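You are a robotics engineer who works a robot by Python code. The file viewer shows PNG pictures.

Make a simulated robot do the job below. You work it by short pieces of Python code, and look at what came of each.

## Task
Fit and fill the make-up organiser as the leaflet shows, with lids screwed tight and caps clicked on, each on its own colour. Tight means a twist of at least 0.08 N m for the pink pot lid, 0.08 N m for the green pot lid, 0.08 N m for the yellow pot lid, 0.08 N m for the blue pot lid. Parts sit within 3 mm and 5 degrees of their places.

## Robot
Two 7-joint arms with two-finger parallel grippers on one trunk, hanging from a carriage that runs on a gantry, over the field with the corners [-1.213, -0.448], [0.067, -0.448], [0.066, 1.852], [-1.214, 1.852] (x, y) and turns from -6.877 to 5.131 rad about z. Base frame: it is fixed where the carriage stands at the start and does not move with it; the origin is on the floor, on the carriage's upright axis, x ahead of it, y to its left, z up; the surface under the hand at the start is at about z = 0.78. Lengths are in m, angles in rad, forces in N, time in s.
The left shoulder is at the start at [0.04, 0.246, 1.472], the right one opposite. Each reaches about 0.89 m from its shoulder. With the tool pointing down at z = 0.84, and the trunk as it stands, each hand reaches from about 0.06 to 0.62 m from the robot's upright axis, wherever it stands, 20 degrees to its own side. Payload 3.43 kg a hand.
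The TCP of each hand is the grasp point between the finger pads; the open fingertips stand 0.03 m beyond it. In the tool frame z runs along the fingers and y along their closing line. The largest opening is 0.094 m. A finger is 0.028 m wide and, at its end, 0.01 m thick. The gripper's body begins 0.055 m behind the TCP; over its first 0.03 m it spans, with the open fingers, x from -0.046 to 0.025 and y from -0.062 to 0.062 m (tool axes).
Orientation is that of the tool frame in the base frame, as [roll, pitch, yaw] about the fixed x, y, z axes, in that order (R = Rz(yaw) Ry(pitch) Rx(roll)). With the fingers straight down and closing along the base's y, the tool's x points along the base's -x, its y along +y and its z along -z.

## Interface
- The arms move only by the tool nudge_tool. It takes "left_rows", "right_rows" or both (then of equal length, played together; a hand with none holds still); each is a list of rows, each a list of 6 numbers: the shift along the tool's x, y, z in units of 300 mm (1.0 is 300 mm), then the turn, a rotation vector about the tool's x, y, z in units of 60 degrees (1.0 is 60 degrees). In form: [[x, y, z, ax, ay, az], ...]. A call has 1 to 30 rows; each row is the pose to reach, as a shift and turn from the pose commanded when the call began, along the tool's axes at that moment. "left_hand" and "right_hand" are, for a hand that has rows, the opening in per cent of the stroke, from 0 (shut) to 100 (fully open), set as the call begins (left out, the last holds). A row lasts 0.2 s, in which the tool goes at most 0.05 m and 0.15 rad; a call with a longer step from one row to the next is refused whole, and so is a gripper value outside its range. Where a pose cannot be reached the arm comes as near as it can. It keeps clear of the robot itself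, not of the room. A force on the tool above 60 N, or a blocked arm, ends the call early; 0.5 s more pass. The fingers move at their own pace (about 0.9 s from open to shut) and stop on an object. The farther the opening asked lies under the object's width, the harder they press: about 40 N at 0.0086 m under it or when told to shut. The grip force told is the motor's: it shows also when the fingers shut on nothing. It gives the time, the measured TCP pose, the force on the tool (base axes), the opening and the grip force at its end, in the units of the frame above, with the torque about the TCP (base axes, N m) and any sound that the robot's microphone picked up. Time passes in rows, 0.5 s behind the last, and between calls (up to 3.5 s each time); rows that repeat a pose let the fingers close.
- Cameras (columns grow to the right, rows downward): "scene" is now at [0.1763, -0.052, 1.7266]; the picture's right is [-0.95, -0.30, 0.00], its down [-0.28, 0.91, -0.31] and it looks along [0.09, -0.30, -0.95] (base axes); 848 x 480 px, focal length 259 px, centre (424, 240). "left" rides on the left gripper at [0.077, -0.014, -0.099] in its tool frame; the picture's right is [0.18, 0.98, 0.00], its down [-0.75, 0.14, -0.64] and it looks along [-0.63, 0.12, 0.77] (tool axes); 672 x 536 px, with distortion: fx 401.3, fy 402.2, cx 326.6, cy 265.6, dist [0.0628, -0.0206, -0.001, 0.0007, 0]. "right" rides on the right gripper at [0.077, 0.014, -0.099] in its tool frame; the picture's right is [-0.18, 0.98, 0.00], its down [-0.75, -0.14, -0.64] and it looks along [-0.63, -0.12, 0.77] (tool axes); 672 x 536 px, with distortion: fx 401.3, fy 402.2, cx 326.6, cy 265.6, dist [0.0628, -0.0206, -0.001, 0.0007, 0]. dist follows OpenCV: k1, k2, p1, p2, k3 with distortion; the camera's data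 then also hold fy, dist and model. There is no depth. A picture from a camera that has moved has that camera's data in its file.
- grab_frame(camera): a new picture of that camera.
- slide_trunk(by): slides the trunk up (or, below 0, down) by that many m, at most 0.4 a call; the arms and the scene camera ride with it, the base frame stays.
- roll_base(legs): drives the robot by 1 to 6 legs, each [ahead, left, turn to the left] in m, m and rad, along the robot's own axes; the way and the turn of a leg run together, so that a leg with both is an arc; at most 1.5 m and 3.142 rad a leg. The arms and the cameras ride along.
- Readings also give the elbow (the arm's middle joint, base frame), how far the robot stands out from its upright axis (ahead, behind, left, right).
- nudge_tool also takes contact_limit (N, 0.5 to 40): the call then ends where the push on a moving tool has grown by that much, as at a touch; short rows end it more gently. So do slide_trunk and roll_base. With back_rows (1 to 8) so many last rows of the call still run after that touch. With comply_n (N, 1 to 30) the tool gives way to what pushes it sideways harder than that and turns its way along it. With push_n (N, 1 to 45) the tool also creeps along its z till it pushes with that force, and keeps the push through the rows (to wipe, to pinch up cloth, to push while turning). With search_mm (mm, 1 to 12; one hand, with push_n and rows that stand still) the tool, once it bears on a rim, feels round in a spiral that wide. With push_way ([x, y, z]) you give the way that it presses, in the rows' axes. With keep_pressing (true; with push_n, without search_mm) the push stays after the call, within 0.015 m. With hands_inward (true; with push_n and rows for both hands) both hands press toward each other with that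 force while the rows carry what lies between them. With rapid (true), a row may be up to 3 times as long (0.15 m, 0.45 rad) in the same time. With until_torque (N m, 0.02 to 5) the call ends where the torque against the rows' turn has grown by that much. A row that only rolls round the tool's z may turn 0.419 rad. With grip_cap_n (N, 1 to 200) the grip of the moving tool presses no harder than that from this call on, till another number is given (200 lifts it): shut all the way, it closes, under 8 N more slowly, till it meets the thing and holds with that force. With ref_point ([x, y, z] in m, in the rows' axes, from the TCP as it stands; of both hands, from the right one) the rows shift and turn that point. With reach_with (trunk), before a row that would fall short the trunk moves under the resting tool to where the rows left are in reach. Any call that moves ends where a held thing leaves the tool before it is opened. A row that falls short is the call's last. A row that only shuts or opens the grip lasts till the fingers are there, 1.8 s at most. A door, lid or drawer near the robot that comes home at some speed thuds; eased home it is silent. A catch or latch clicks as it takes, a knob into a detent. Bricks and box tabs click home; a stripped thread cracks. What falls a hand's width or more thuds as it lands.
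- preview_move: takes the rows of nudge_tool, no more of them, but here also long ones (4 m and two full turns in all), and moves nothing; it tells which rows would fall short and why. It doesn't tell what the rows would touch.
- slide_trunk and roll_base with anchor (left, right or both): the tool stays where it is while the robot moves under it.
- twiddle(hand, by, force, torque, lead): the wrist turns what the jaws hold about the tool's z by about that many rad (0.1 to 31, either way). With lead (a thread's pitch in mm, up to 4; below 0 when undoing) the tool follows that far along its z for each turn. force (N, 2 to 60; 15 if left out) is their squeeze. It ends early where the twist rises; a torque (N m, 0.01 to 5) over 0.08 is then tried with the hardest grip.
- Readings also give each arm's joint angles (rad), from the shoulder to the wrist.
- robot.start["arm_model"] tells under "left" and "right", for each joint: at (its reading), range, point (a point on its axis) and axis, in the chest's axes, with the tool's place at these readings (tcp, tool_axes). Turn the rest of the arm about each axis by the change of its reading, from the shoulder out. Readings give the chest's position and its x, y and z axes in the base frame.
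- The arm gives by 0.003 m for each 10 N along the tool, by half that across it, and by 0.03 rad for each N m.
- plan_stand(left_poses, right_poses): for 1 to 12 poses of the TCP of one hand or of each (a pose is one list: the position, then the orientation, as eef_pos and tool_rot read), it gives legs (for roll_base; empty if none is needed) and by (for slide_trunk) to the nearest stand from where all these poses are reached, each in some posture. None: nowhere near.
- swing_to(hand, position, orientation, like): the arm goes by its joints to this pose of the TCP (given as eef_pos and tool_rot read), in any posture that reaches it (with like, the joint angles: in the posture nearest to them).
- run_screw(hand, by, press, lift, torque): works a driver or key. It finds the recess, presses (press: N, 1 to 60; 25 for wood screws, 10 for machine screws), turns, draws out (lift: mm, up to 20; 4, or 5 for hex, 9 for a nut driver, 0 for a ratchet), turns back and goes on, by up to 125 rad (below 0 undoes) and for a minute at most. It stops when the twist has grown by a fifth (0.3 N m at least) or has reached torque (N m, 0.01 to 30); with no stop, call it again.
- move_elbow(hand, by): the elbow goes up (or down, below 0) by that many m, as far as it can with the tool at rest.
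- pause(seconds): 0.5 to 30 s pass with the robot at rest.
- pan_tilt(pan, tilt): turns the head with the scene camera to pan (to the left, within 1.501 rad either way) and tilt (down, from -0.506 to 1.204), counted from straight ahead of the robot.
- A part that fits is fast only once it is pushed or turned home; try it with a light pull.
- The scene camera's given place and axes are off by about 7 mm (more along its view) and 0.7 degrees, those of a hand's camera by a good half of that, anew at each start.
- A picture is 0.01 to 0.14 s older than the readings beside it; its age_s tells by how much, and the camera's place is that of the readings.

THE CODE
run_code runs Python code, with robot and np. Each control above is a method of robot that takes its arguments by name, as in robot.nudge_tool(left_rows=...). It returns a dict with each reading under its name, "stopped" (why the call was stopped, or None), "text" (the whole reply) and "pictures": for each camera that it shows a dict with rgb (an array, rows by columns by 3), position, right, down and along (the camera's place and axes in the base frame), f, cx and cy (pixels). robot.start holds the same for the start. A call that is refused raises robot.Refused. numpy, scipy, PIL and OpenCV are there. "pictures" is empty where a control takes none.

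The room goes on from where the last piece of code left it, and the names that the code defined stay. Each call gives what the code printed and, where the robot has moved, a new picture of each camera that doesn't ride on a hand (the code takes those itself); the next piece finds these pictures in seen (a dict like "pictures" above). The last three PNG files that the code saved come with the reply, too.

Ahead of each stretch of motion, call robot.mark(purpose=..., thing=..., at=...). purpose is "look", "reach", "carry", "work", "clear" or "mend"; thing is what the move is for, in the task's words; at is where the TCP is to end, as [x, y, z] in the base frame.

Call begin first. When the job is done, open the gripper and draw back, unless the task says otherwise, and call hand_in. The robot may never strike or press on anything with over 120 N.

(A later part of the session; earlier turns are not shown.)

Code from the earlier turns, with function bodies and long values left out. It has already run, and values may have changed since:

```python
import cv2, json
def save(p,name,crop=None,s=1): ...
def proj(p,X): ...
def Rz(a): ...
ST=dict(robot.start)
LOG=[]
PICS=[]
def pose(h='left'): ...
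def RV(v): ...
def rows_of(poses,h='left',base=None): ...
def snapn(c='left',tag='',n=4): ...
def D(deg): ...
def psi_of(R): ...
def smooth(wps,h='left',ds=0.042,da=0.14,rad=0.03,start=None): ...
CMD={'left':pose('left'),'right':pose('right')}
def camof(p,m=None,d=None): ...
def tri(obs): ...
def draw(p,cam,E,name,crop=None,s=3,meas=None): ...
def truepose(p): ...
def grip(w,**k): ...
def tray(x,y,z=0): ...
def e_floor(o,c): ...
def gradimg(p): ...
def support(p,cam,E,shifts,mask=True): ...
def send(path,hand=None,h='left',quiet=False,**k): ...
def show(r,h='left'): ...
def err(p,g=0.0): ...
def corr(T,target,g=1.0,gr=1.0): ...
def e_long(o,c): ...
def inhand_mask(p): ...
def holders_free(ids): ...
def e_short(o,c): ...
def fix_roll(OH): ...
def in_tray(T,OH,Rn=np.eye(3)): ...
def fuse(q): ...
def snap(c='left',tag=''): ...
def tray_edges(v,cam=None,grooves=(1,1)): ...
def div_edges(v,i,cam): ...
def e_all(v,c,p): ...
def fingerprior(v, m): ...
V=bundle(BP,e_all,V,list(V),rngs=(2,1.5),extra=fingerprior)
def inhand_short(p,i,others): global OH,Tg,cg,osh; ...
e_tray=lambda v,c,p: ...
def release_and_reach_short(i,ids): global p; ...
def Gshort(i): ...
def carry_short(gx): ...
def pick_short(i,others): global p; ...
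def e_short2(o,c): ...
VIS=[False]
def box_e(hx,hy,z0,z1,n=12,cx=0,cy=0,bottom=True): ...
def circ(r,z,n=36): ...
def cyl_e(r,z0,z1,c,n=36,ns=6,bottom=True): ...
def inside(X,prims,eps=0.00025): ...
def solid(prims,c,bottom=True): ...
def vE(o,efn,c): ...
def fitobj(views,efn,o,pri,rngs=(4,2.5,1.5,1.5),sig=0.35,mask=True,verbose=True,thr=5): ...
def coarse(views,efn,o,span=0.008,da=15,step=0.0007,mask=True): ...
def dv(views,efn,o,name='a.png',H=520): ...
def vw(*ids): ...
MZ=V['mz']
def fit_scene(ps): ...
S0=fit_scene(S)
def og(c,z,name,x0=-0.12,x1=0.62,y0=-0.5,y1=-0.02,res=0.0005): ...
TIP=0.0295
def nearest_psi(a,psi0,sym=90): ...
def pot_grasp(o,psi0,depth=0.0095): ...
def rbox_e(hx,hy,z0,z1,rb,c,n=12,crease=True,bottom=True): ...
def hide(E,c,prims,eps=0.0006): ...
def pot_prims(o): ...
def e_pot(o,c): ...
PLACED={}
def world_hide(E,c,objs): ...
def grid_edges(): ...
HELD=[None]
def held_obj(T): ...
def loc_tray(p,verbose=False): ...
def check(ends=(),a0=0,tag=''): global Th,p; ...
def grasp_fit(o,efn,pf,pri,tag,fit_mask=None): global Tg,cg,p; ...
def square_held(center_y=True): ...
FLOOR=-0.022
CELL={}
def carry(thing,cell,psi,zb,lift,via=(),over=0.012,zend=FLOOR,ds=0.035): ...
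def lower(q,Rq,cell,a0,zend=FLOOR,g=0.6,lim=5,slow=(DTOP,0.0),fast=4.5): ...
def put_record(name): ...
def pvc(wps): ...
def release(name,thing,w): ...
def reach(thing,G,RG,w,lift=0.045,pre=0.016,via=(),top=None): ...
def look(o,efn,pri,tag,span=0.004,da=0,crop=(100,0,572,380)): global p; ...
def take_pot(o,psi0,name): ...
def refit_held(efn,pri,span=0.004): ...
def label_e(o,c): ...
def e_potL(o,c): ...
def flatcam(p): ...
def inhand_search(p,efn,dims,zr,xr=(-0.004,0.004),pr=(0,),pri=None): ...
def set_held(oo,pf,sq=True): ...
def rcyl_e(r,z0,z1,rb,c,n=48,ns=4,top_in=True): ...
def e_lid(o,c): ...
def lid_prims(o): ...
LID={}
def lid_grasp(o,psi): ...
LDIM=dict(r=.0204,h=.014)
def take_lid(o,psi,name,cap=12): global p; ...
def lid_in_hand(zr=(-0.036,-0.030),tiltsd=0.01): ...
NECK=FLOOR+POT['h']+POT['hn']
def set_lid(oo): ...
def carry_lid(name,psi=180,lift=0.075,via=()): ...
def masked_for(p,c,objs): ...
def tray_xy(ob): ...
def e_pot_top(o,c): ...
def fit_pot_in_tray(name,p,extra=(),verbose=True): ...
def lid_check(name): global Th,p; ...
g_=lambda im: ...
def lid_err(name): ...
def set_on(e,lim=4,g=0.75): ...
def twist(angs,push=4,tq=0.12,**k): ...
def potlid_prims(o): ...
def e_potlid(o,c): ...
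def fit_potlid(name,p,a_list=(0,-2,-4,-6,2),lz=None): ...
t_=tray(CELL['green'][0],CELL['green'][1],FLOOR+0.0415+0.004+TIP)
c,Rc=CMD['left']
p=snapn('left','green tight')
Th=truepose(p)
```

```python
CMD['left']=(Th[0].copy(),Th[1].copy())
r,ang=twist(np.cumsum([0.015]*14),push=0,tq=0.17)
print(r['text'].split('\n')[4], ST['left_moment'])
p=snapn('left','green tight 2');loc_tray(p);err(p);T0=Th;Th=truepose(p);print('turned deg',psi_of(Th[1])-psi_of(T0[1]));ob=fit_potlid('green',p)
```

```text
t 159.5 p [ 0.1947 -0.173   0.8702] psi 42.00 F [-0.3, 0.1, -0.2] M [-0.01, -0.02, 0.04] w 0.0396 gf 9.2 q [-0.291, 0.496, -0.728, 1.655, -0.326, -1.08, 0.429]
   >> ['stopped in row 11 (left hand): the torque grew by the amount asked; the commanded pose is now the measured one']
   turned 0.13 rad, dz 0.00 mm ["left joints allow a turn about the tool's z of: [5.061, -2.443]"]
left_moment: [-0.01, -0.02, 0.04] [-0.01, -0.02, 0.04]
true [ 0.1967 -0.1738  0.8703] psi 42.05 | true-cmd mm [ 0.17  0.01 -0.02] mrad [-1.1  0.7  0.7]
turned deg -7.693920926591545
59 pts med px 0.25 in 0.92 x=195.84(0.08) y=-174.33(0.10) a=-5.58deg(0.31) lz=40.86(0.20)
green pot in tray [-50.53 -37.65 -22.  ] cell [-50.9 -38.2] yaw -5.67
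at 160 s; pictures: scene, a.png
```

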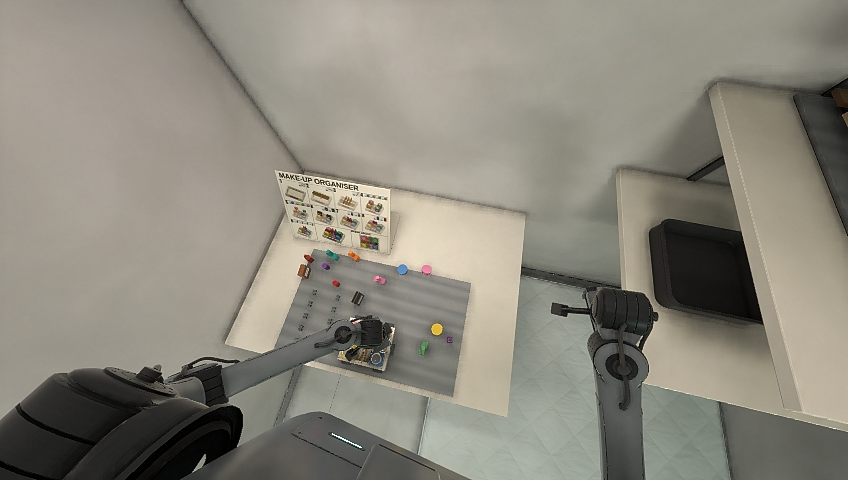

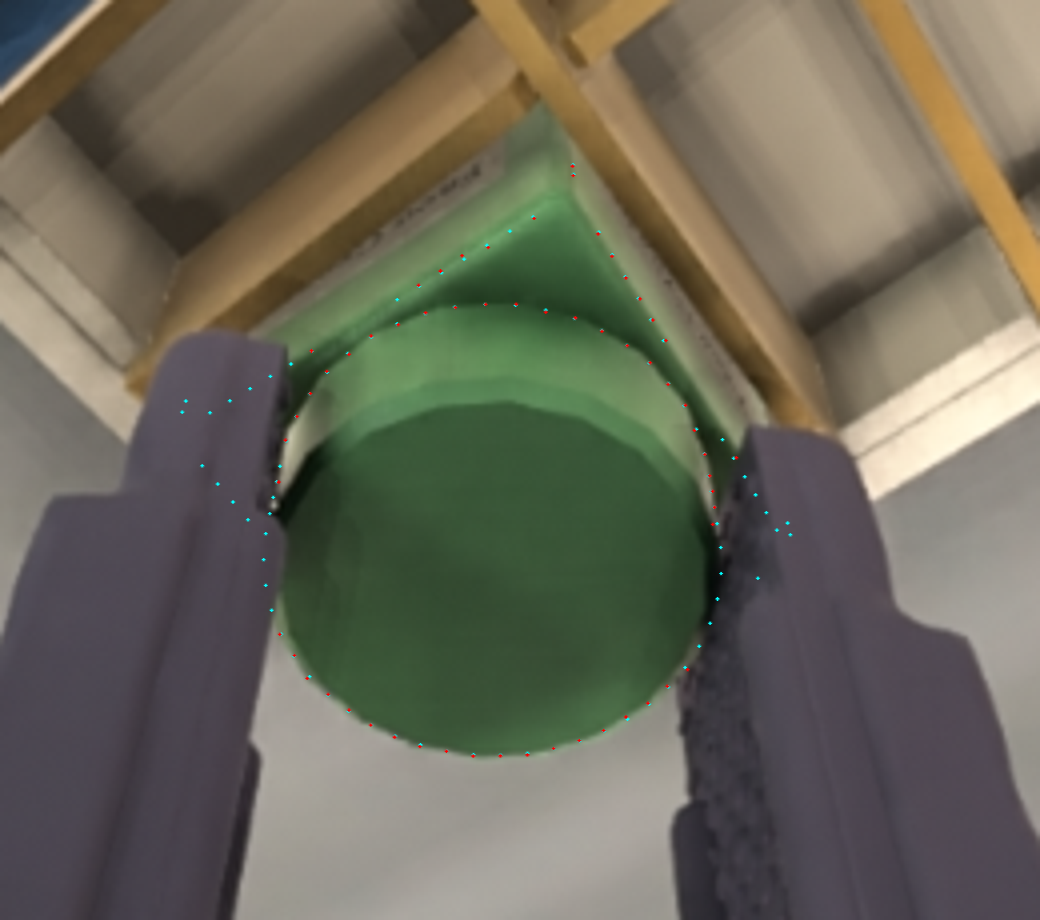

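```python
def unwrap_lid(p,ob):
    c=camof(p);T=truepose(p);a=np.radians(np.arange(-80,80,0.2));rr=np.arange(0.0165,0.0225,0.00003);A,Rr=np.meshgrid(a,rr)
    psi=np.radians(psi_of(T[1]));X=np.stack([ob['x']+Rr*np.cos(A+psi),ob['y']+Rr*np.sin(A+psi),0*A+ob['z']+ob['lz']+LDIM['h']],-1).reshape(-1,3)
    uv=proj(c,X).astype(np.float32);im=cv2.remap(p['rgb'],uv[:,0].reshape(A.shape),uv[:,1].reshape(A.shape),cv2.INTER_CUBIC).astype(float)
    return np.clip((im-im.min())/(np.percentile(im,99)-im.min())*255,0,255).astype(np.uint8)
save(np.vstack([unwrap_lid(PICS[-2],ob),unwrap_lid(PICS[-1],ob)]),'a.png',None,1.6)
```

```text
at 160 s; pictures: a.png
```

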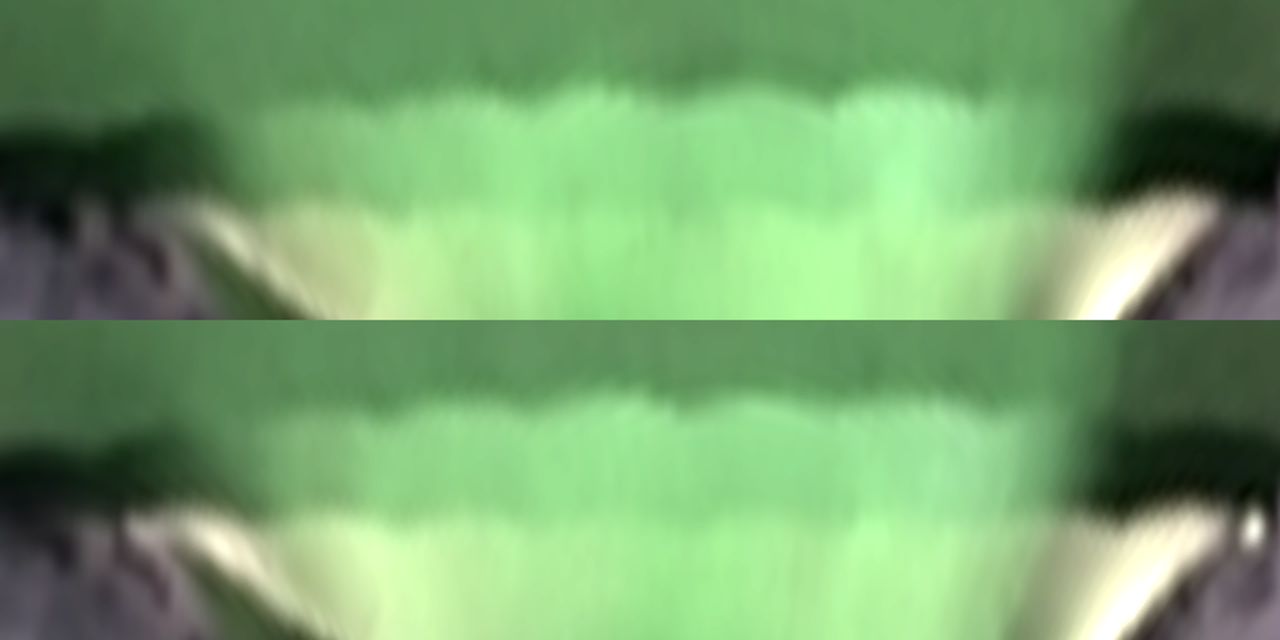

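```python
def square_pot(name,deg):
    global p,Th
    c,Rc=CMD['left'];ob=PLACED[name][0];e=(tray(*CELL[name])-[ob['x'],ob['y'],0])*[0.5,0.5,0]
    send([(c+e*0.5,Rz(np.radians(deg*0.5))@Rc),(c+e,Rz(np.radians(deg))@Rc)],quiet=True)
    p=snapn('left',name+' squared');loc_tray(p);err(p);Th=truepose(p);return fit_potlid(name,p)
ob=square_pot('green',5.9);show(LOG[-1])
```

```text
true [ 0.1968 -0.1744  0.8701] psi 47.64 | true-cmd mm [ 0.38 -0.3  -0.22] mrad [-1.7  0.2 -4.7]
62 pts med px 0.22 in 0.89 x=195.97(0.08) y=-174.95(0.10) a=0.06deg(0.35) lz=40.80(0.19)
green pot in tray [-50.41 -38.27 -22.  ] cell [-50.9 -38.2] yaw -0.02
t 160.2 p [ 0.1947 -0.1734  0.8702] psi 47.61 F [0.2, 0.5, -0.1] M [0.01, -0.02, 0.0] w 0.0396 gf 8.9 q [-0.314, 0.478, -0.698, 1.656, -0.3, -1.086, 0.475]
at 160 s; pictures: scene, a.png
```

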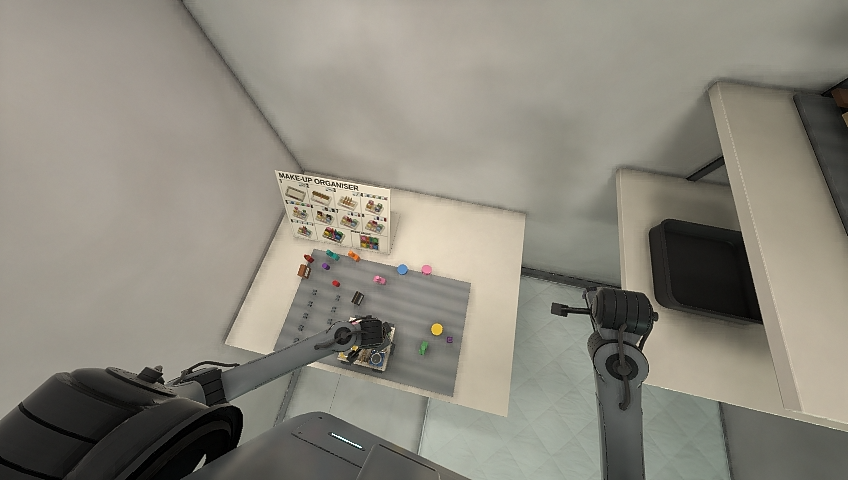

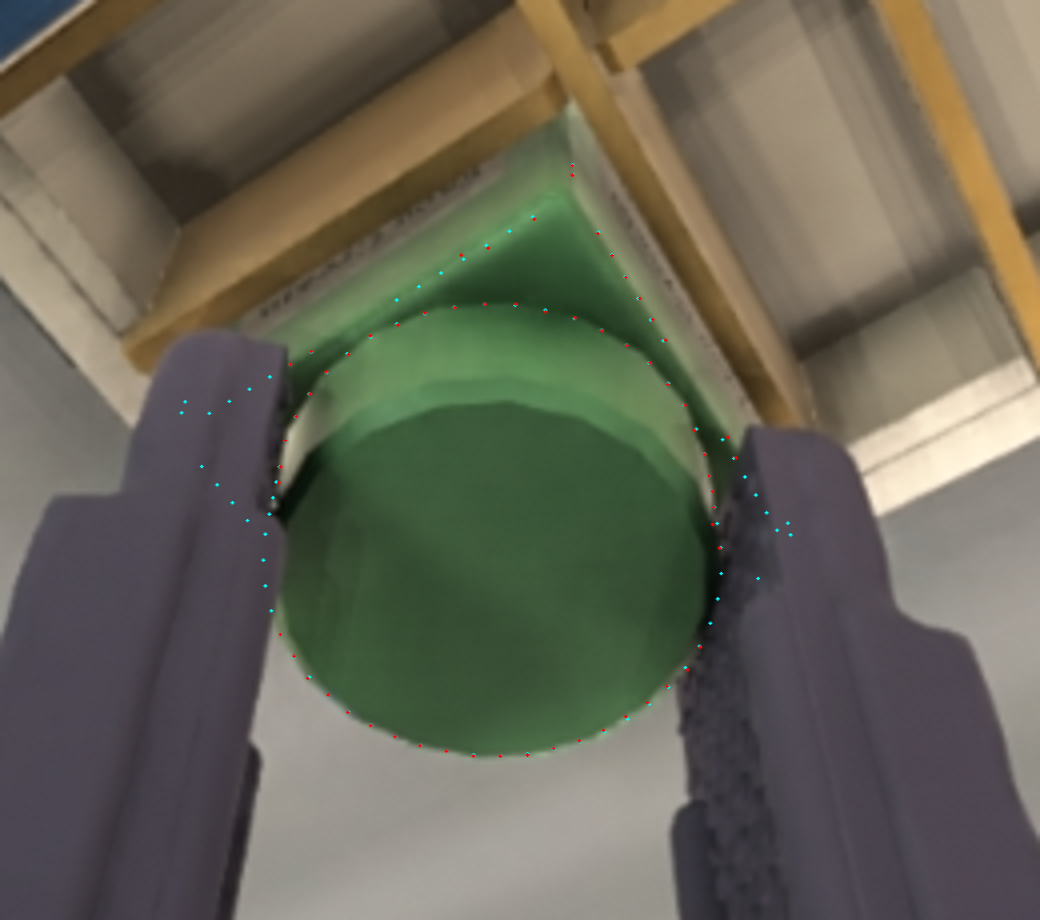

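```python
print(tri([(PICS[7],643,60),(S0,*proj(S0,[0.2735,-0.3905,MZ])[0])]))
def pol_prims(o): return [('b',o['hx'],o['hy'],0,o['h']),('c',o['rs'],o['h']-.002,o['H'])]
def e_pol(o,c):
    B=rbox_e(o['hx'],o['hy'],0,o['h'],0.001,c,n=10,crease=True);S_=rcyl_e(o['rs'],o['h']-0.003,o['H'],0.0008,c,n=24,ns=10,top_in=False)
    S_=np.vstack([S_[:24],S_[48:]])
    if VIS[0]: B=hide(B,c,[('c',o['rs']+.001,o['h']-.002,o['H'])],0)
    return np.vstack([B,S_])
pk_=dict(x=.2675,y=-.366,z=MZ,a=np.radians(-8),hx=.022,hy=.0098,h=.034,rs=.0062,H=.072)
vs=vw(7,8,41)
dv(vs,e_pol,pk_,'a.png')
```

```text
(array([ 0.2653, -0.3636,  0.8597]), [[0.0, -0.2], [-0.0, -0.0]])
at 160 s; pictures: a.png
```

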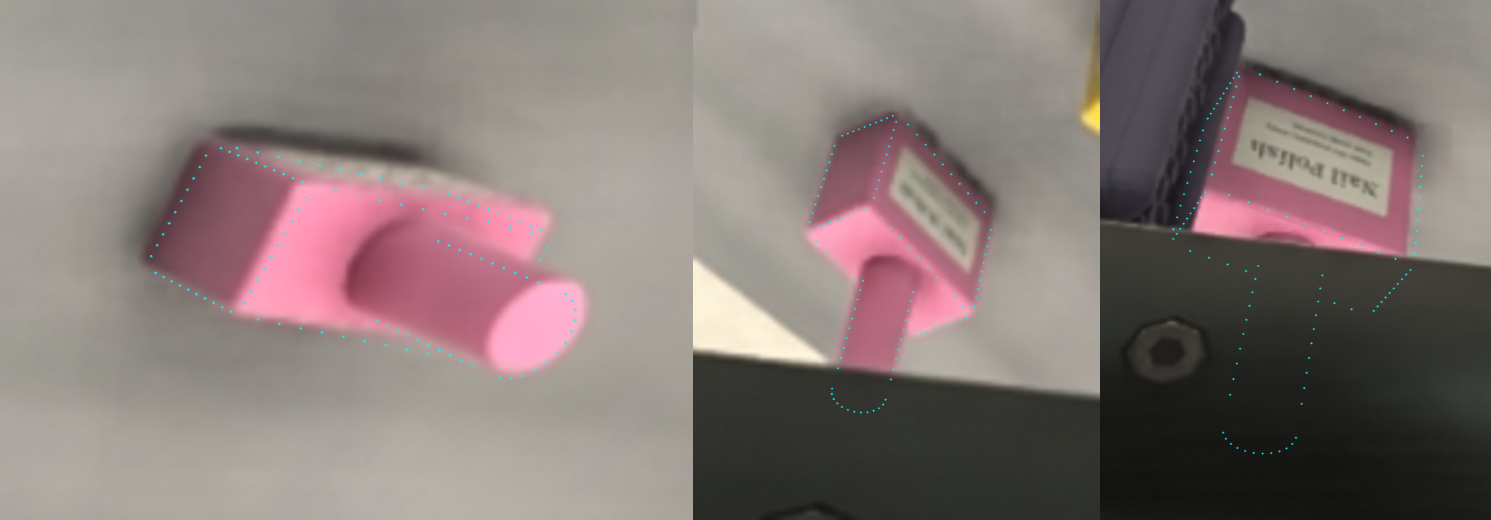

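```python
pk_.update(x=.2665,y=-.3645,a=np.radians(-4))
pk_=coarse(vs,e_pol,pk_,0.003,5)
pk_=fitobj(vs,e_pol,pk_,dict(x=.003,y=.003,a=.1,hx=.002,hy=.002,h=.004,rs=.001,H=.005));dv(vs,e_pol,pk_,'a.png')
POLD={k:pk_[k] for k in('hx','hy','h','rs','H')}
gr_=dict(POLD,x=.047,y=-.165,z=MZ,a=np.radians(78));vs=vw(8,47)
gr_=coarse(vs,e_pol,gr_,0.005,8);gr_=fitobj(vs,e_pol,gr_,dict(x=.003,y=.003,a=.1));dv(vs,e_pol,gr_,'b.png')
POL=dict(pink=pk_,green=gr_)
```

```text
235 pts med px 0.32 in 0.72 x=265.62(0.12) y=-364.09(0.08) a=-5.09deg(0.29) hx=21.46(0.12) hy=9.75(0.09) h=34.88(0.22) rs=6.52(0.10) H=75.20(0.43)
76 pts med px 0.30 in 0.67 x=47.18(0.10) y=-166.21(0.12) a=72.04deg(0.23)
at 160 s; pictures: a.png, b.png
```

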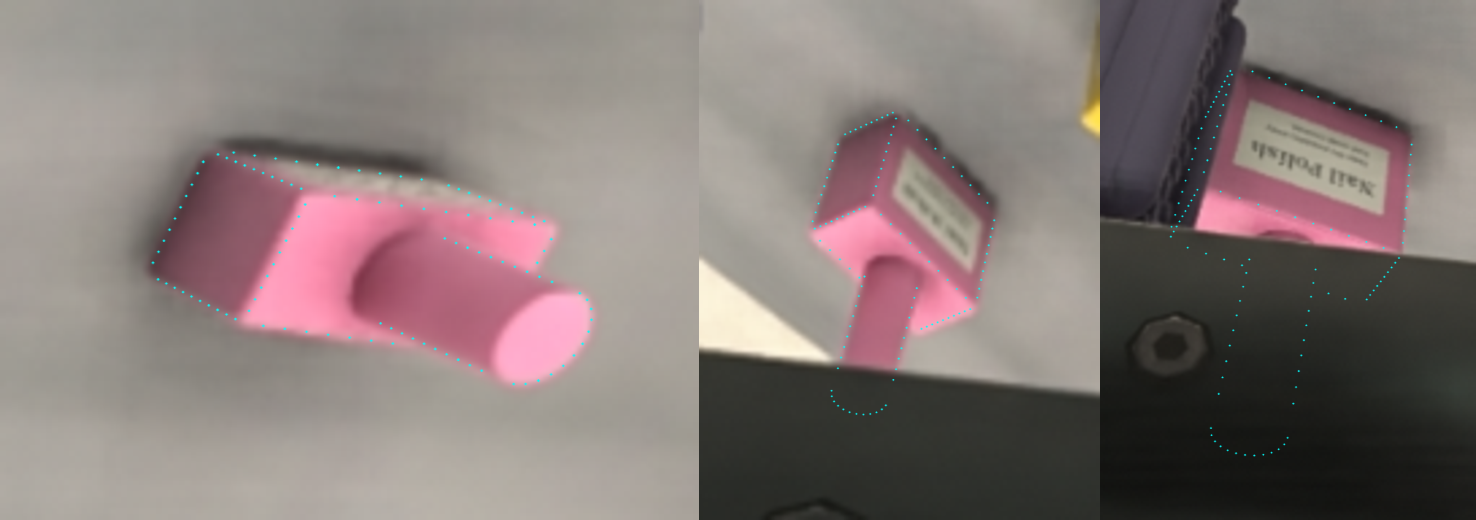

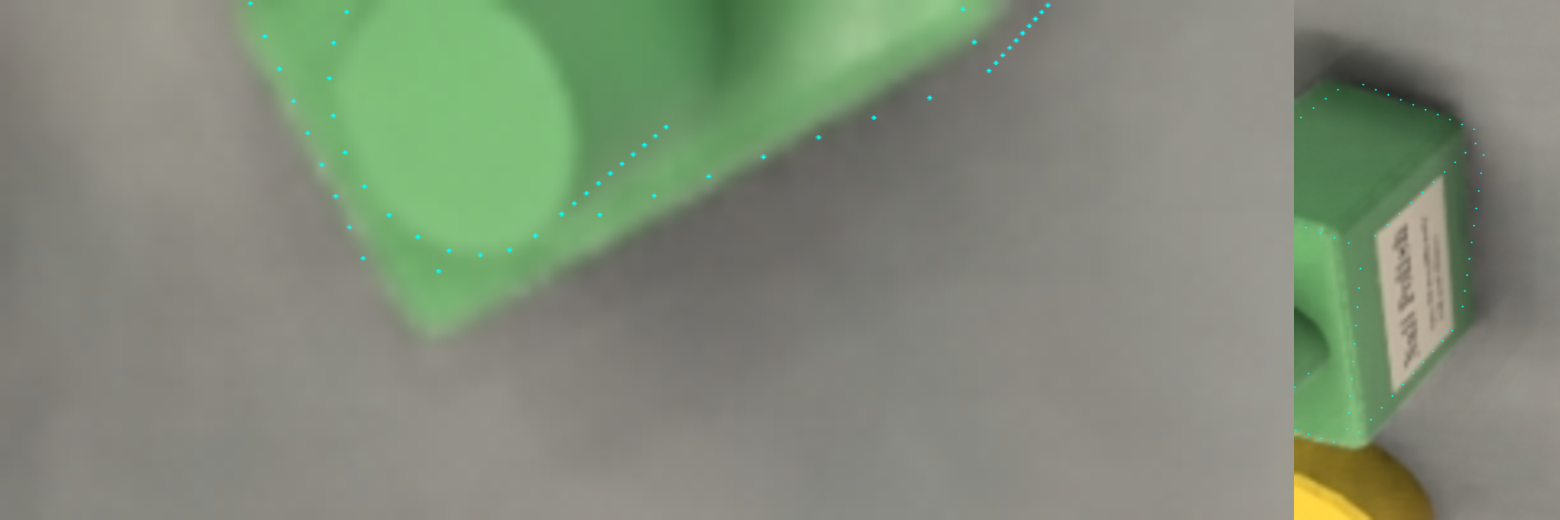

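```python
def let_go(thing,w):
    HELD[0]=None;c,Rc=CMD['left'];robot.mark(purpose='clear',thing=thing,at=(c+[0,0,0.04]).tolist());grip(w,quiet=True)
let_go('green pot lid',0.054)
LID['yellow'].update(LDIM);G,RG=lid_grasp(LID['yellow'],115)
reach('yellow pot lid',G,RG,None,pre=0.02,top=0.912)
l2=look(LID['yellow'],e_lid,dict(x=.002,y=.002,z=.0004),'at yellow lid',0.004,crop=(0,0,672,380));save(p,'b.png',(0,0,672,380),2);pYl=p
```

```text
t 163.9 p [ 0.0142 -0.2372  0.839 ] psi 114.59 F [0.6, 0.6, -1.4] M [0.03, 0.01, 0.02] w 0.0541 gf 0.0 q [-0.077, -0.075, -0.737, 1.127, 0.234, -1.112, 1.086]
   meas-cmd mm [ 0.52  0.51 -1.05] mrad [ 1.6  1.4 -7.1] chest z 1.5508
true [ 0.0139 -0.2367  0.8402] psi 114.55 | true-cmd mm [0.24 0.96 0.11] mrad [ 3.5  1.  -7.9]
56 pts med px 0.29 in 0.82 x=14.62(0.11) y=-237.64(0.14) z=787.73(0.25)
at 164 s; pictures: scene, b.png
```

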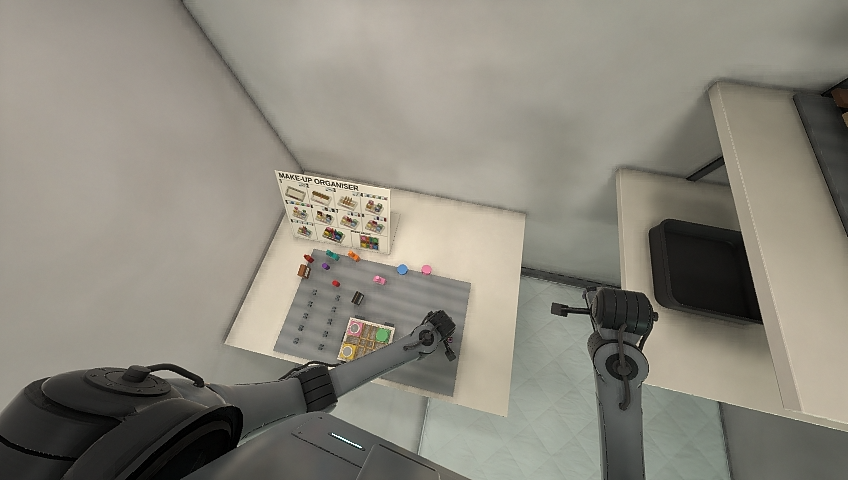

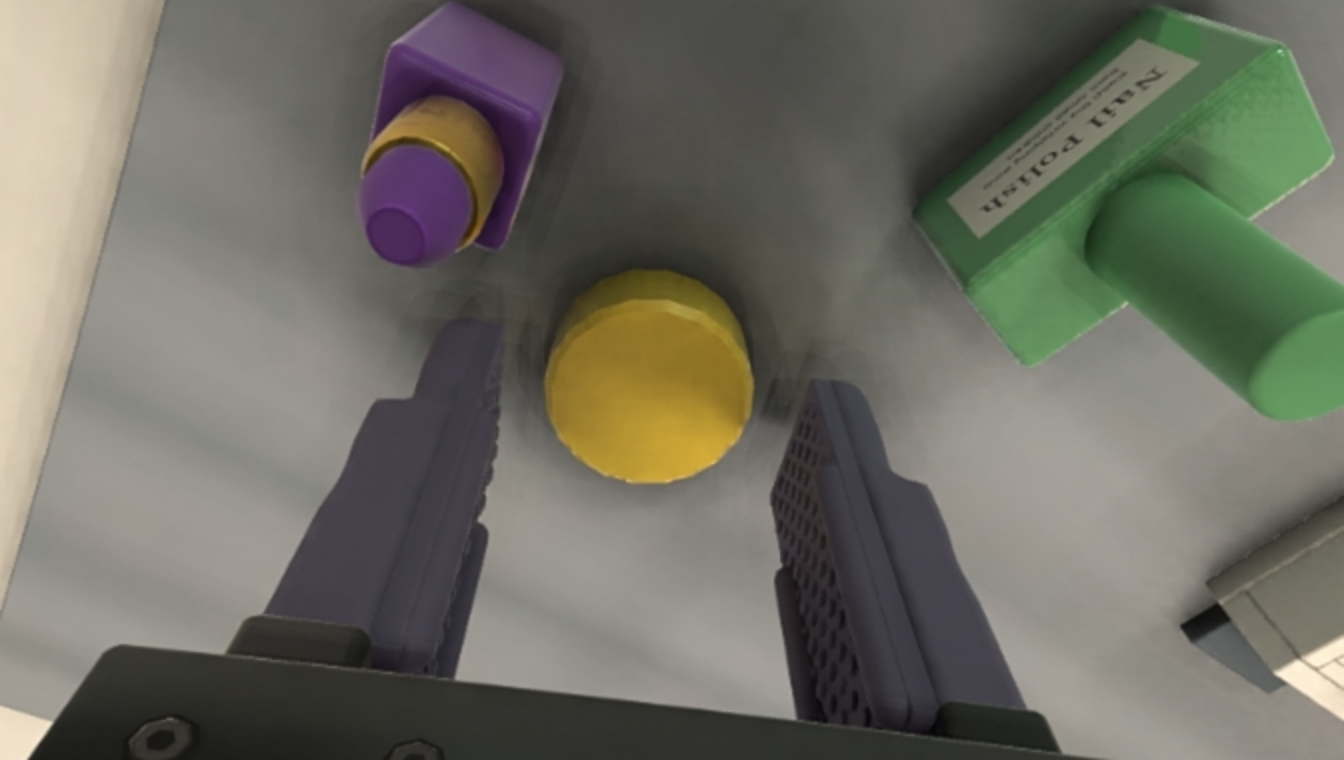

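```python
oo=take_lid(l2,115,'yellow');set_lid(oo)
def go_lift(wps,ds=0.035,rad=0.012,dirv=(0,0,1),**k):
    c,Rc=CMD['left'];d=np.array(dirv,float);pre=[(c+d*z,Rc) for z in(0.0008,0.0025,0.007)]
    return send(pre+smooth(wps,'left',ds,0.14,rad,start=pre[-1]),**k)
def carry_lid(name,psi=180,top=0.912,via=()):
    ob=PLACED[name][0];OH=HELD[0][2];c,Rc=CMD['left']
    HR=D(psi);Ht=np.array([ob['x'],ob['y'],V['tz']+NECK+0.010])-HR@OH[0]
    robot.mark(purpose='carry',thing=name+' pot lid',at=(Ht-[0,0,0.018]).tolist())
    w=[(np.r_[c[:2],top],Rc)]+list(via)+[(np.r_[Ht[:2],top],HR),(Ht,HR)]
    t=robot.preview_move(left_rows=rows_of(w+[(Ht-[0,0,.018],HR)],'left',CMD['left']))['text'];print(t)
    if t.startswith('every'): go_lift(w)
def lid_check(name):
    global p,Th
    p=snapn('left','lid over '+name);oo=lid_in_hand((-0.041,-0.030));set_lid(oo);loc_tray(p);err(p);Th=truepose(p)
    try: ob=fit_pot_in_tray(name,p)
    except Exception as ex: ob=PLACED[name][0];print('pot not seen')
    draw(p,camof(p),vE(ob,e_pot_top,camof(p)),'a.png',(0,0,672,380),2,p['meas']);return lid_err(name)
carry_lid('yellow',178,0.918);e=lid_check('yellow');print(tray_xy(PLACED['yellow'][0])*1000)
```

```text
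t 166.4 p [ 0.0124 -0.2379  0.8215] psi 114.94 F [0.2, -0.7, 0.3] M [-0.01, -0.03, 0.02] w 0.0405 gf 7.4 q [-0.052, -0.103, -0.724, 1.025, 0.227, -1.038, 1.096]
   meas-cmd mm [-1.83  0.19  0.85] mrad [-3.  -0.9 -3.1] chest z 1.5508
51 pts med px 0.24 in 0.92 x=0.44(0.19) y=0.20(0.06) z=-32.21(0.27) ry=6.24(8.85)
every row is in reach
t 170.2 p [ 0.2966 -0.0987  0.8894] psi 177.56 F [0.0, -0.2, -0.4] M [0.03, -0.01, -0.02] w 0.0405 gf 7.7 q [-0.84, -0.127, 0.112, 1.836, -0.002, -0.986, 1.494]
   meas-cmd mm [-1.38 -0.19  0.12] mrad [-1.5  2.1 -7.7] chest z 1.5504
51 pts med px 0.24 in 0.82 x=0.03(0.20) y=0.07(0.07) z=-33.41(0.29) ry=2.25(8.82)
true [ 0.2968 -0.0994  0.8896] psi 177.70 | true-cmd mm [-1.22 -0.85  0.34] mrad [-1.5  1.2 -5.3]
26 pts med px 0.13 in 1.00 x=297.37(0.09) y=-98.72(0.12) a=-0.20deg(0.61)
yellow pot in tray [ 51.11  37.81 -22.  ] yaw -0.29
neck - lid mm [ 0.85  0.79 -9.14] tool z [-0.0012 -0.0015 -1.    ]
[ 51.2691  37.8407 -22.    ]
at 170 s; pictures: scene, b.png, a.png
```

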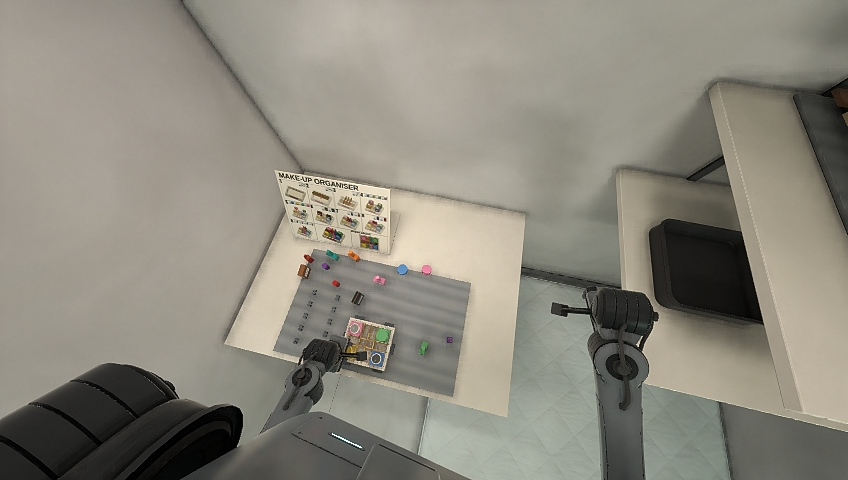

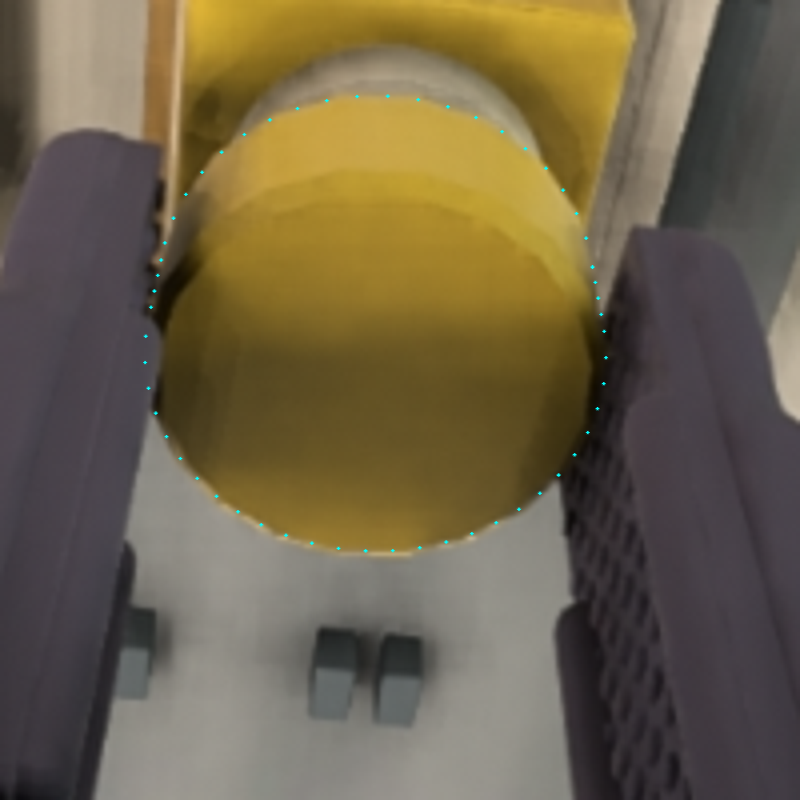

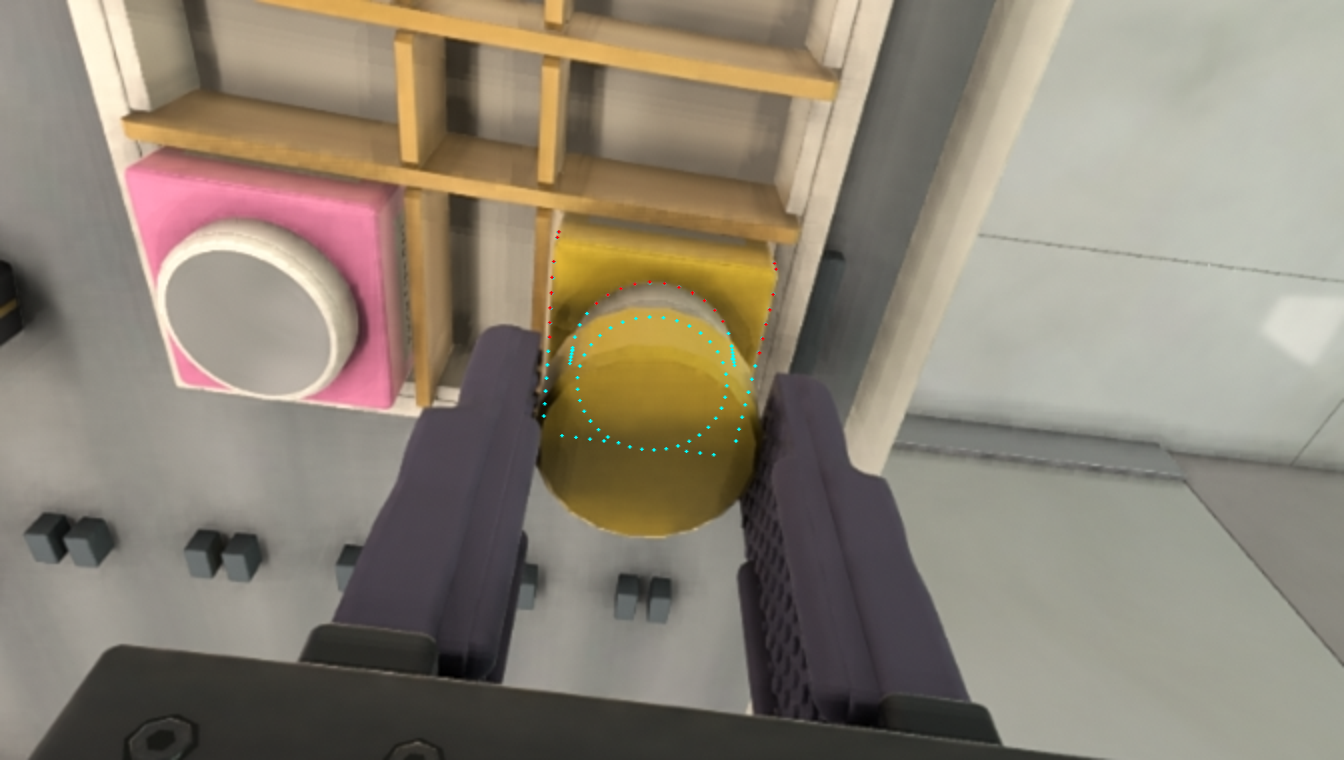

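```python
def set_on(e,lim=4,g=0.65):
    c,Rc=CMD['left'];gap=-e[2]*1000;dz=[z for z in(gap-5.5,gap-2.5) if z>0] or [0.0];z=dz[-1]
    while z<gap+12: z+=(1.4 if (z<gap+1.5 or z>gap+5) else 2.5);dz.append(z)
    Rc2=RV(0.4*np.cross(Th[1][:,2],[0,0,-1]))@Rc
    return send([(c+[g*e[0],g*e[1],-d*1e-3],Rc2) for d in dz],contact_limit=lim)
def stroke1(name):
    global p,Th
    p=snapn('left','lid on '+name);loc_tray(p);err(p);Th=truepose(p);e=lid_err(name)
    assert 0.0065<e[2]<0.0095
    c,Rc=CMD['left'];CMD['left']=(np.r_[c[:2],Th[0][2]],Rc)
    robot.mark(purpose='work',thing=name+' pot lid',at=(CMD['left'][0]-[0,0,0.004]).tolist())
    r,ang=twist(np.cumsum([0.12,0.25]+[0.35]*12+[0.2]),tq=0.15)
    p=snapn('left',name+' turning');loc_tray(p);err(p);Th=truepose(p);e=lid_err(name);save(p,'a.png',(0,0,672,380),2);return r,ang,e
set_on(e);r,ang,e=stroke1('yellow')
```

```text
t 172.5 p [ 0.2976 -0.0979  0.8721] psi 177.56 F [-0.6, -0.3, 0.0] M [0.01, -0.01, -0.01] w 0.0405 gf 7.8 q [-0.812, -0.124, 0.117, 1.772, 0.0, -0.953, 1.491]
   >> ["stopped in row 9 (left hand): the force on the tool changed by as much as was asked; the commanded pose now lies on the row's line, as far along as the tool got"]
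   meas-cmd mm [-0.93  0.1   0.06] mrad [-2.2  0.6 -7.7] chest z 1.5503
true [ 0.297  -0.0982  0.8736] psi 177.66 | true-cmd mm [-1.53 -0.21  1.57] mrad [-2.   1.1 -5.9]
neck - lid mm [ 0.58 -0.37  6.87] tool z [-0.0006 -0.0014 -1.    ]
t 175.9 p [ 0.2969 -0.097   0.8706] psi -95.51 F [-1.0, -0.4, 3.2] M [-0.04, 0.02, -0.03] w 0.0405 gf 7.5 q [0.0, 0.925, -1.401, 1.759, -0.204, -0.829, -1.487]
   turned 4.77 rad, dz -1.50 mm ["left joints allow a turn about the tool's z of: [2.269, -4.712]"]
true [ 0.2982 -0.099   0.8706] psi -95.41 | true-cmd mm [-0.34 -1.04  0.03] mrad [ 1.9 -0.3 -1.8]
neck - lid mm [-0.75  0.3   9.85] tool z [ 0.0008  0.0025 -1.    ]
at 176 s; pictures: scene, a.png
```

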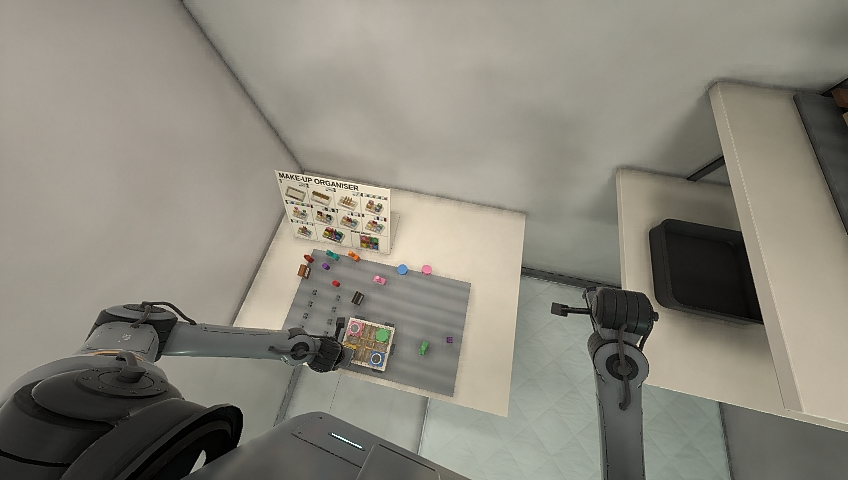

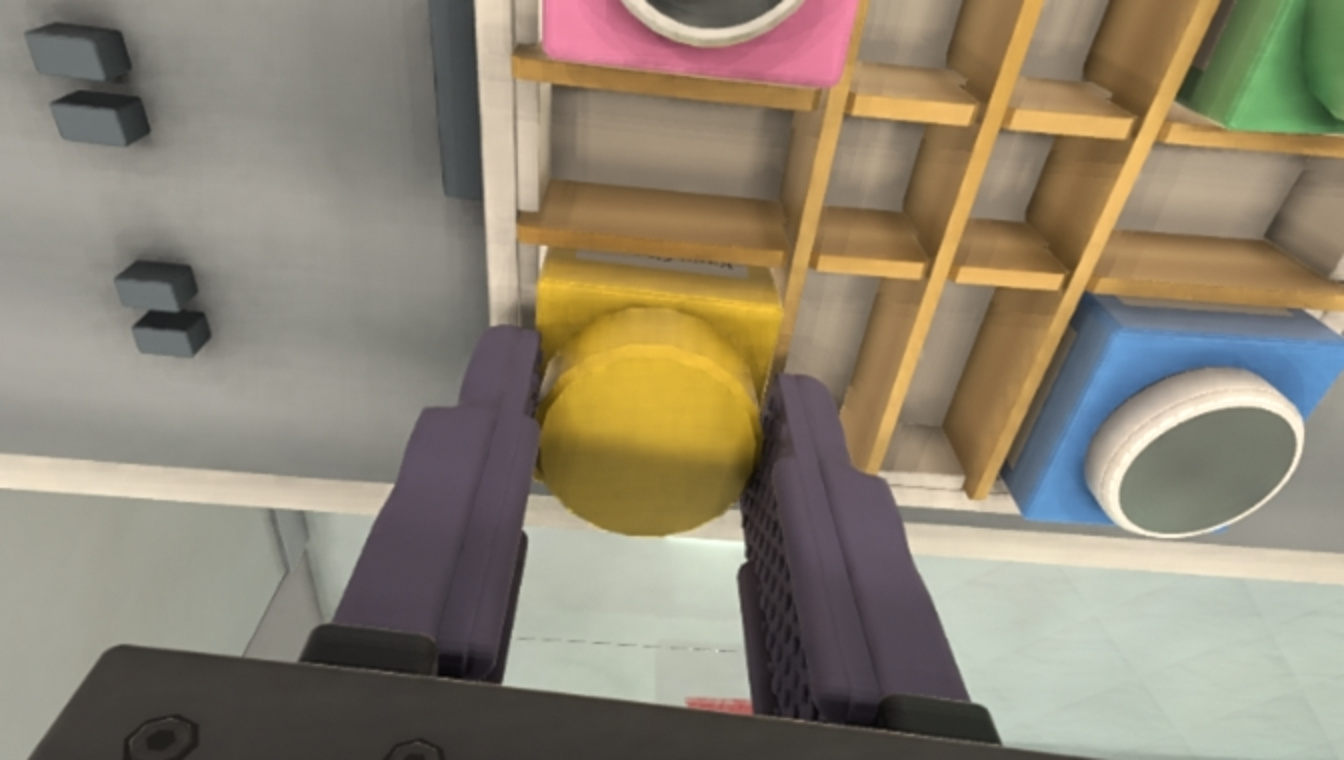

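```python
def stroke2(name,back=4.5,first=4.77):
    global p,Th
    HELD[0]=None
    grip(0.050,quiet=True)
    n=int(np.ceil((back-0.35)/0.4));r,ang=twist(-np.cumsum([0.2]+[(back-0.35)/n]*n+[0.15]),push=0,tq=0)
    p=snapn('left',name+' regrip');loc_tray(p);err(p);Th=truepose(p);ob=fit_potlid(name,p,lz=0.042)
    t_=tray(CELL[name][0],CELL[name][1],FLOOR+ob['lz']+0.0045+TIP);c,Rc=CMD['left'];d=(t_-Th[0])*[0.6,0.6,1]
    if np.abs(d).max()>0.001: send([(c+d,Rc)],quiet=True)
    grip(0,grip_cap_n=12)
    fastpart=7.0-first-0.1;n=int(np.ceil(fastpart/0.3))
    r,ang=twist(np.cumsum([0.1]+[fastpart/n]*n+[0.09]*(29-n)),tq=0.16)
    CMD['left']=(np.r_[CMD['left'][0][:2],pose()[0][2]],CMD['left'][1])
    p=snapn('left',name+' tight');loc_tray(p);err(p);Th=truepose(p);ob=fit_potlid(name,p,lz=0.0407);print('total turn',first+ang);return r,ang,ob
r,ang,ob=stroke2('yellow')
```

```text
t 179.7 p [ 0.2986 -0.096   0.8692] psi 162.61 F [-0.6, -0.5, 0.4] M [0.0, 0.03, 0.01] w 0.0495 gf 0.1 q [-0.812, -0.044, 0.061, 1.759, -0.031, -0.948, 1.353]
   turned -4.50 rad, dz 0.40 mm ["left joints allow a turn about the tool's z of: [6.283, -0.175]"]
true [ 0.2975 -0.0974  0.8699] psi 162.72 | true-cmd mm [-1.08  0.57 -0.73] mrad [1.8 4.6 3.3]
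87 pts med px 0.24 in 0.90 x=297.57(0.08) y=-98.22(0.05) a=-1.45deg(0.33) lz=42.43(0.15)
yellow pot in tray [ 51.31  38.31 -22.  ] cell [51.2 37.9] yaw -1.54
t 181.6 p [ 0.2965 -0.0985  0.8718] psi 162.38 F [0.6, -0.2, -0.6] M [0.01, 0.0, -0.03] w 0.0405 gf 10.5 q [-0.813, -0.042, 0.059, 1.765, -0.03, -0.953, 1.351]
   meas-cmd mm [-2.04  0.22 -0.84] mrad [-0.9  1.6 -2.7] chest z 1.5503
t 187.3 p [ 0.2982 -0.0978  0.8693] psi -19.82 F [-1.2, -0.6, -0.8] M [-0.05, 0.05, 0.03] w 0.0406 gf 10.8 q [-0.328, 0.852, -0.977, 1.756, -0.199, -0.852, -0.443]
   >> ['stopped in row 20 (left hand): the torque grew by the amount asked; the commanded pose is now the measured one']
   turned 3.18 rad, dz -2.50 mm ["left joints allow a turn about the tool's z of: [3.491, -3.491]"]
true [ 0.2985 -0.099   0.8693] psi -19.83 | true-cmd mm [-0.07 -0.31 -0.01] mrad [-4.1  4.5  1.5]
68 pts med px 0.28 in 0.74 x=296.76(0.08) y=-99.24(0.07) a=-3.33deg(0.34) lz=40.08(0.16)
yellow pot in tray [ 50.5   37.29 -22.  ] cell [51.2 37.9] yaw -3.42
total turn 7.954292146073034
at 187 s; pictures: scene, a.png
```

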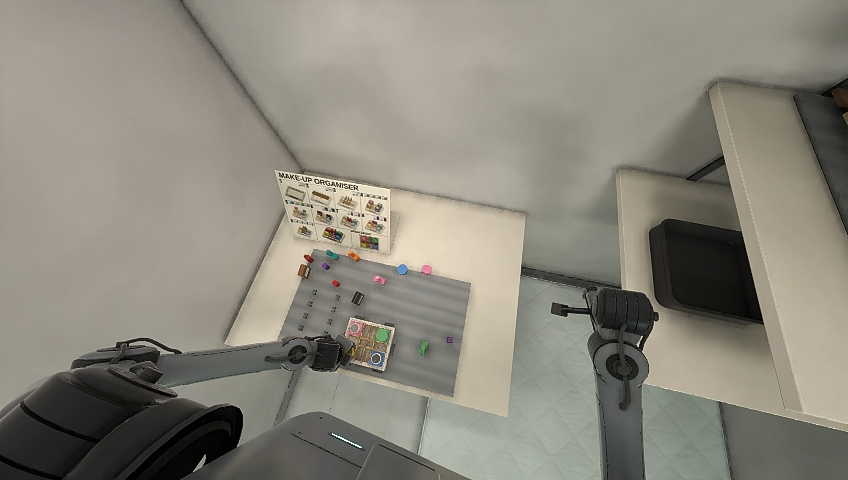

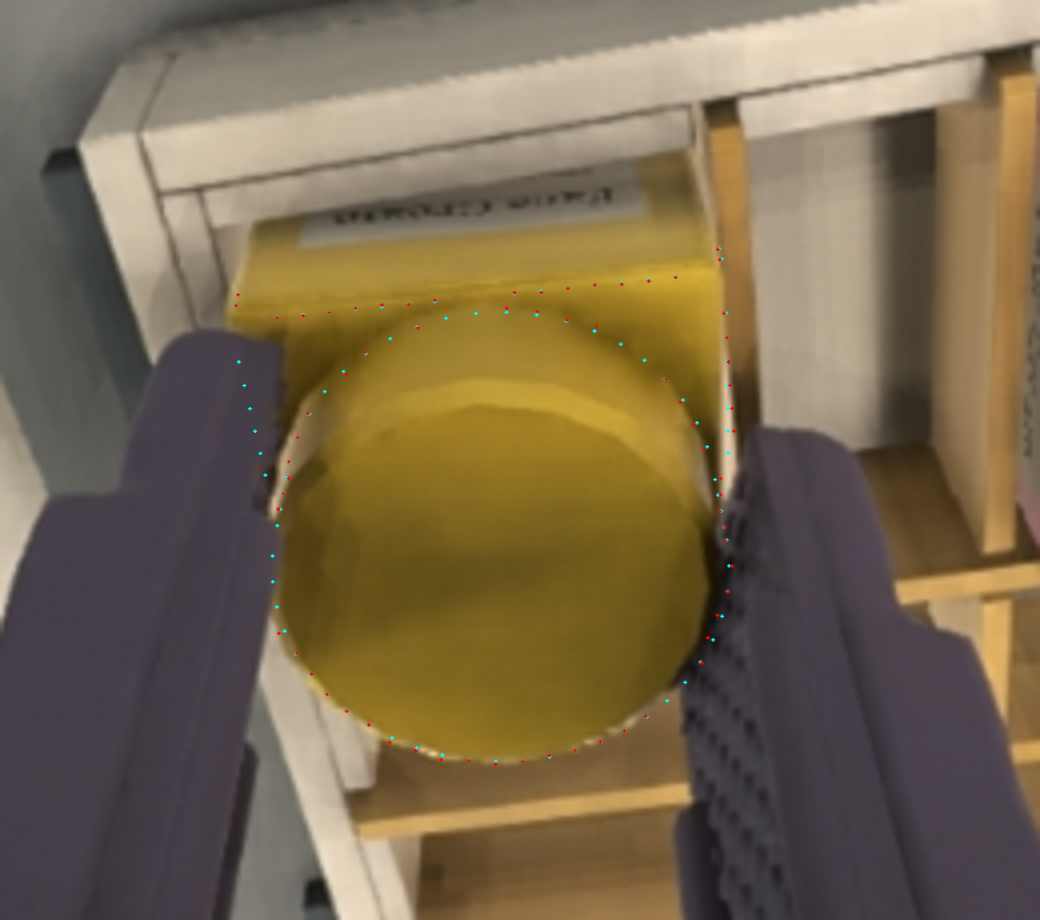

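```python
def e_potlid(o,c):
    B=rbox_e(o['s'],o['s'],0,o['h'],0.001,c,n=16,crease=True);Lb=label_e(o,c)
    Ld=rcyl_e(LDIM['r'],o['lz'],o['lz']+LDIM['h'],0.0012,c,top_in=False)
    if VIS[0]:
        B=hide(B,c,[('c',LDIM['r']+.0015,o['lz']-.002,o['lz']+LDIM['h']+.001)],0);B[B[:,2]<0.033]=np.nan;Lb[Lb[:,2]<o['l1']-0.0005]=np.nan
    return np.vstack([B,Lb,Ld])
def fit_potlid(name,p,lz=None):
    c=camof(p);ob=dict(PLACED[name][0],rx=0,ry=0);ob.setdefault('lz',0.041)
    if lz: ob['lz']=lz
    v=[(p,c)];a=np.arange(-0.002,0.0021,0.0004);sh=np.array([(x,y,0) for x in a for y in a]);cands=[]
    for da in np.arange(-7,3.1,2):
        q_=dict(ob,a=V['tyaw']+np.radians(da));s=support(p,c,vE(q_,e_potlid,c),sh);k=s.argmax();q_['x']+=sh[k,0];q_['y']+=sh[k,1]
        q_=fitobj(v,e_potlid,q_,dict(x=.001,y=.001,a=.03,lz=.001),rngs=(2,1.5),thr=3,verbose=False)
        cands.append((support(p,c,vE(q_,e_potlid,c),np.zeros((1,3)))[0],q_))
    print([(round(s),round(np.degrees(q_['a']),1)) for s,q_ in cands])
    ob=fitobj(v,e_potlid,max(cands,key=lambda t:t[0])[1],dict(x=.001,y=.001,a=.03,lz=.002),rngs=(1.5,1.2),thr=3)
    ob['yaw']=(np.degrees(ob['a']-V['tyaw'])+45)%90-45
    print(name,'pot in tray',(tray_xy(ob)*1000).round(2),'cell',(np.array(CELL[name])*1000).round(1),'yaw',round(ob['yaw'],2))
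    PLACED[name]=(ob,potlid_prims);draw(p,c,vE(ob,e_potlid,c),'a.png',(200,80,460,310),4,p['meas']);return ob
ob=fit_potlid('yellow',p,lz=0.0407)
```

```text
[(483, np.float64(-6.0)), (475, np.float64(-4.6)), (505, np.float64(-3.3)), (486, np.float64(-1.2)), (486, np.float64(-0.3)), (416, np.float64(3.2))]
66 pts med px 0.24 in 0.83 x=296.80(0.07) y=-98.50(0.07) a=-3.50deg(0.32) lz=40.36(0.15)
yellow pot in tray [ 50.53  38.03 -22.  ] cell [51.2 37.9] yaw -3.59
at 187 s; pictures: a.png
```

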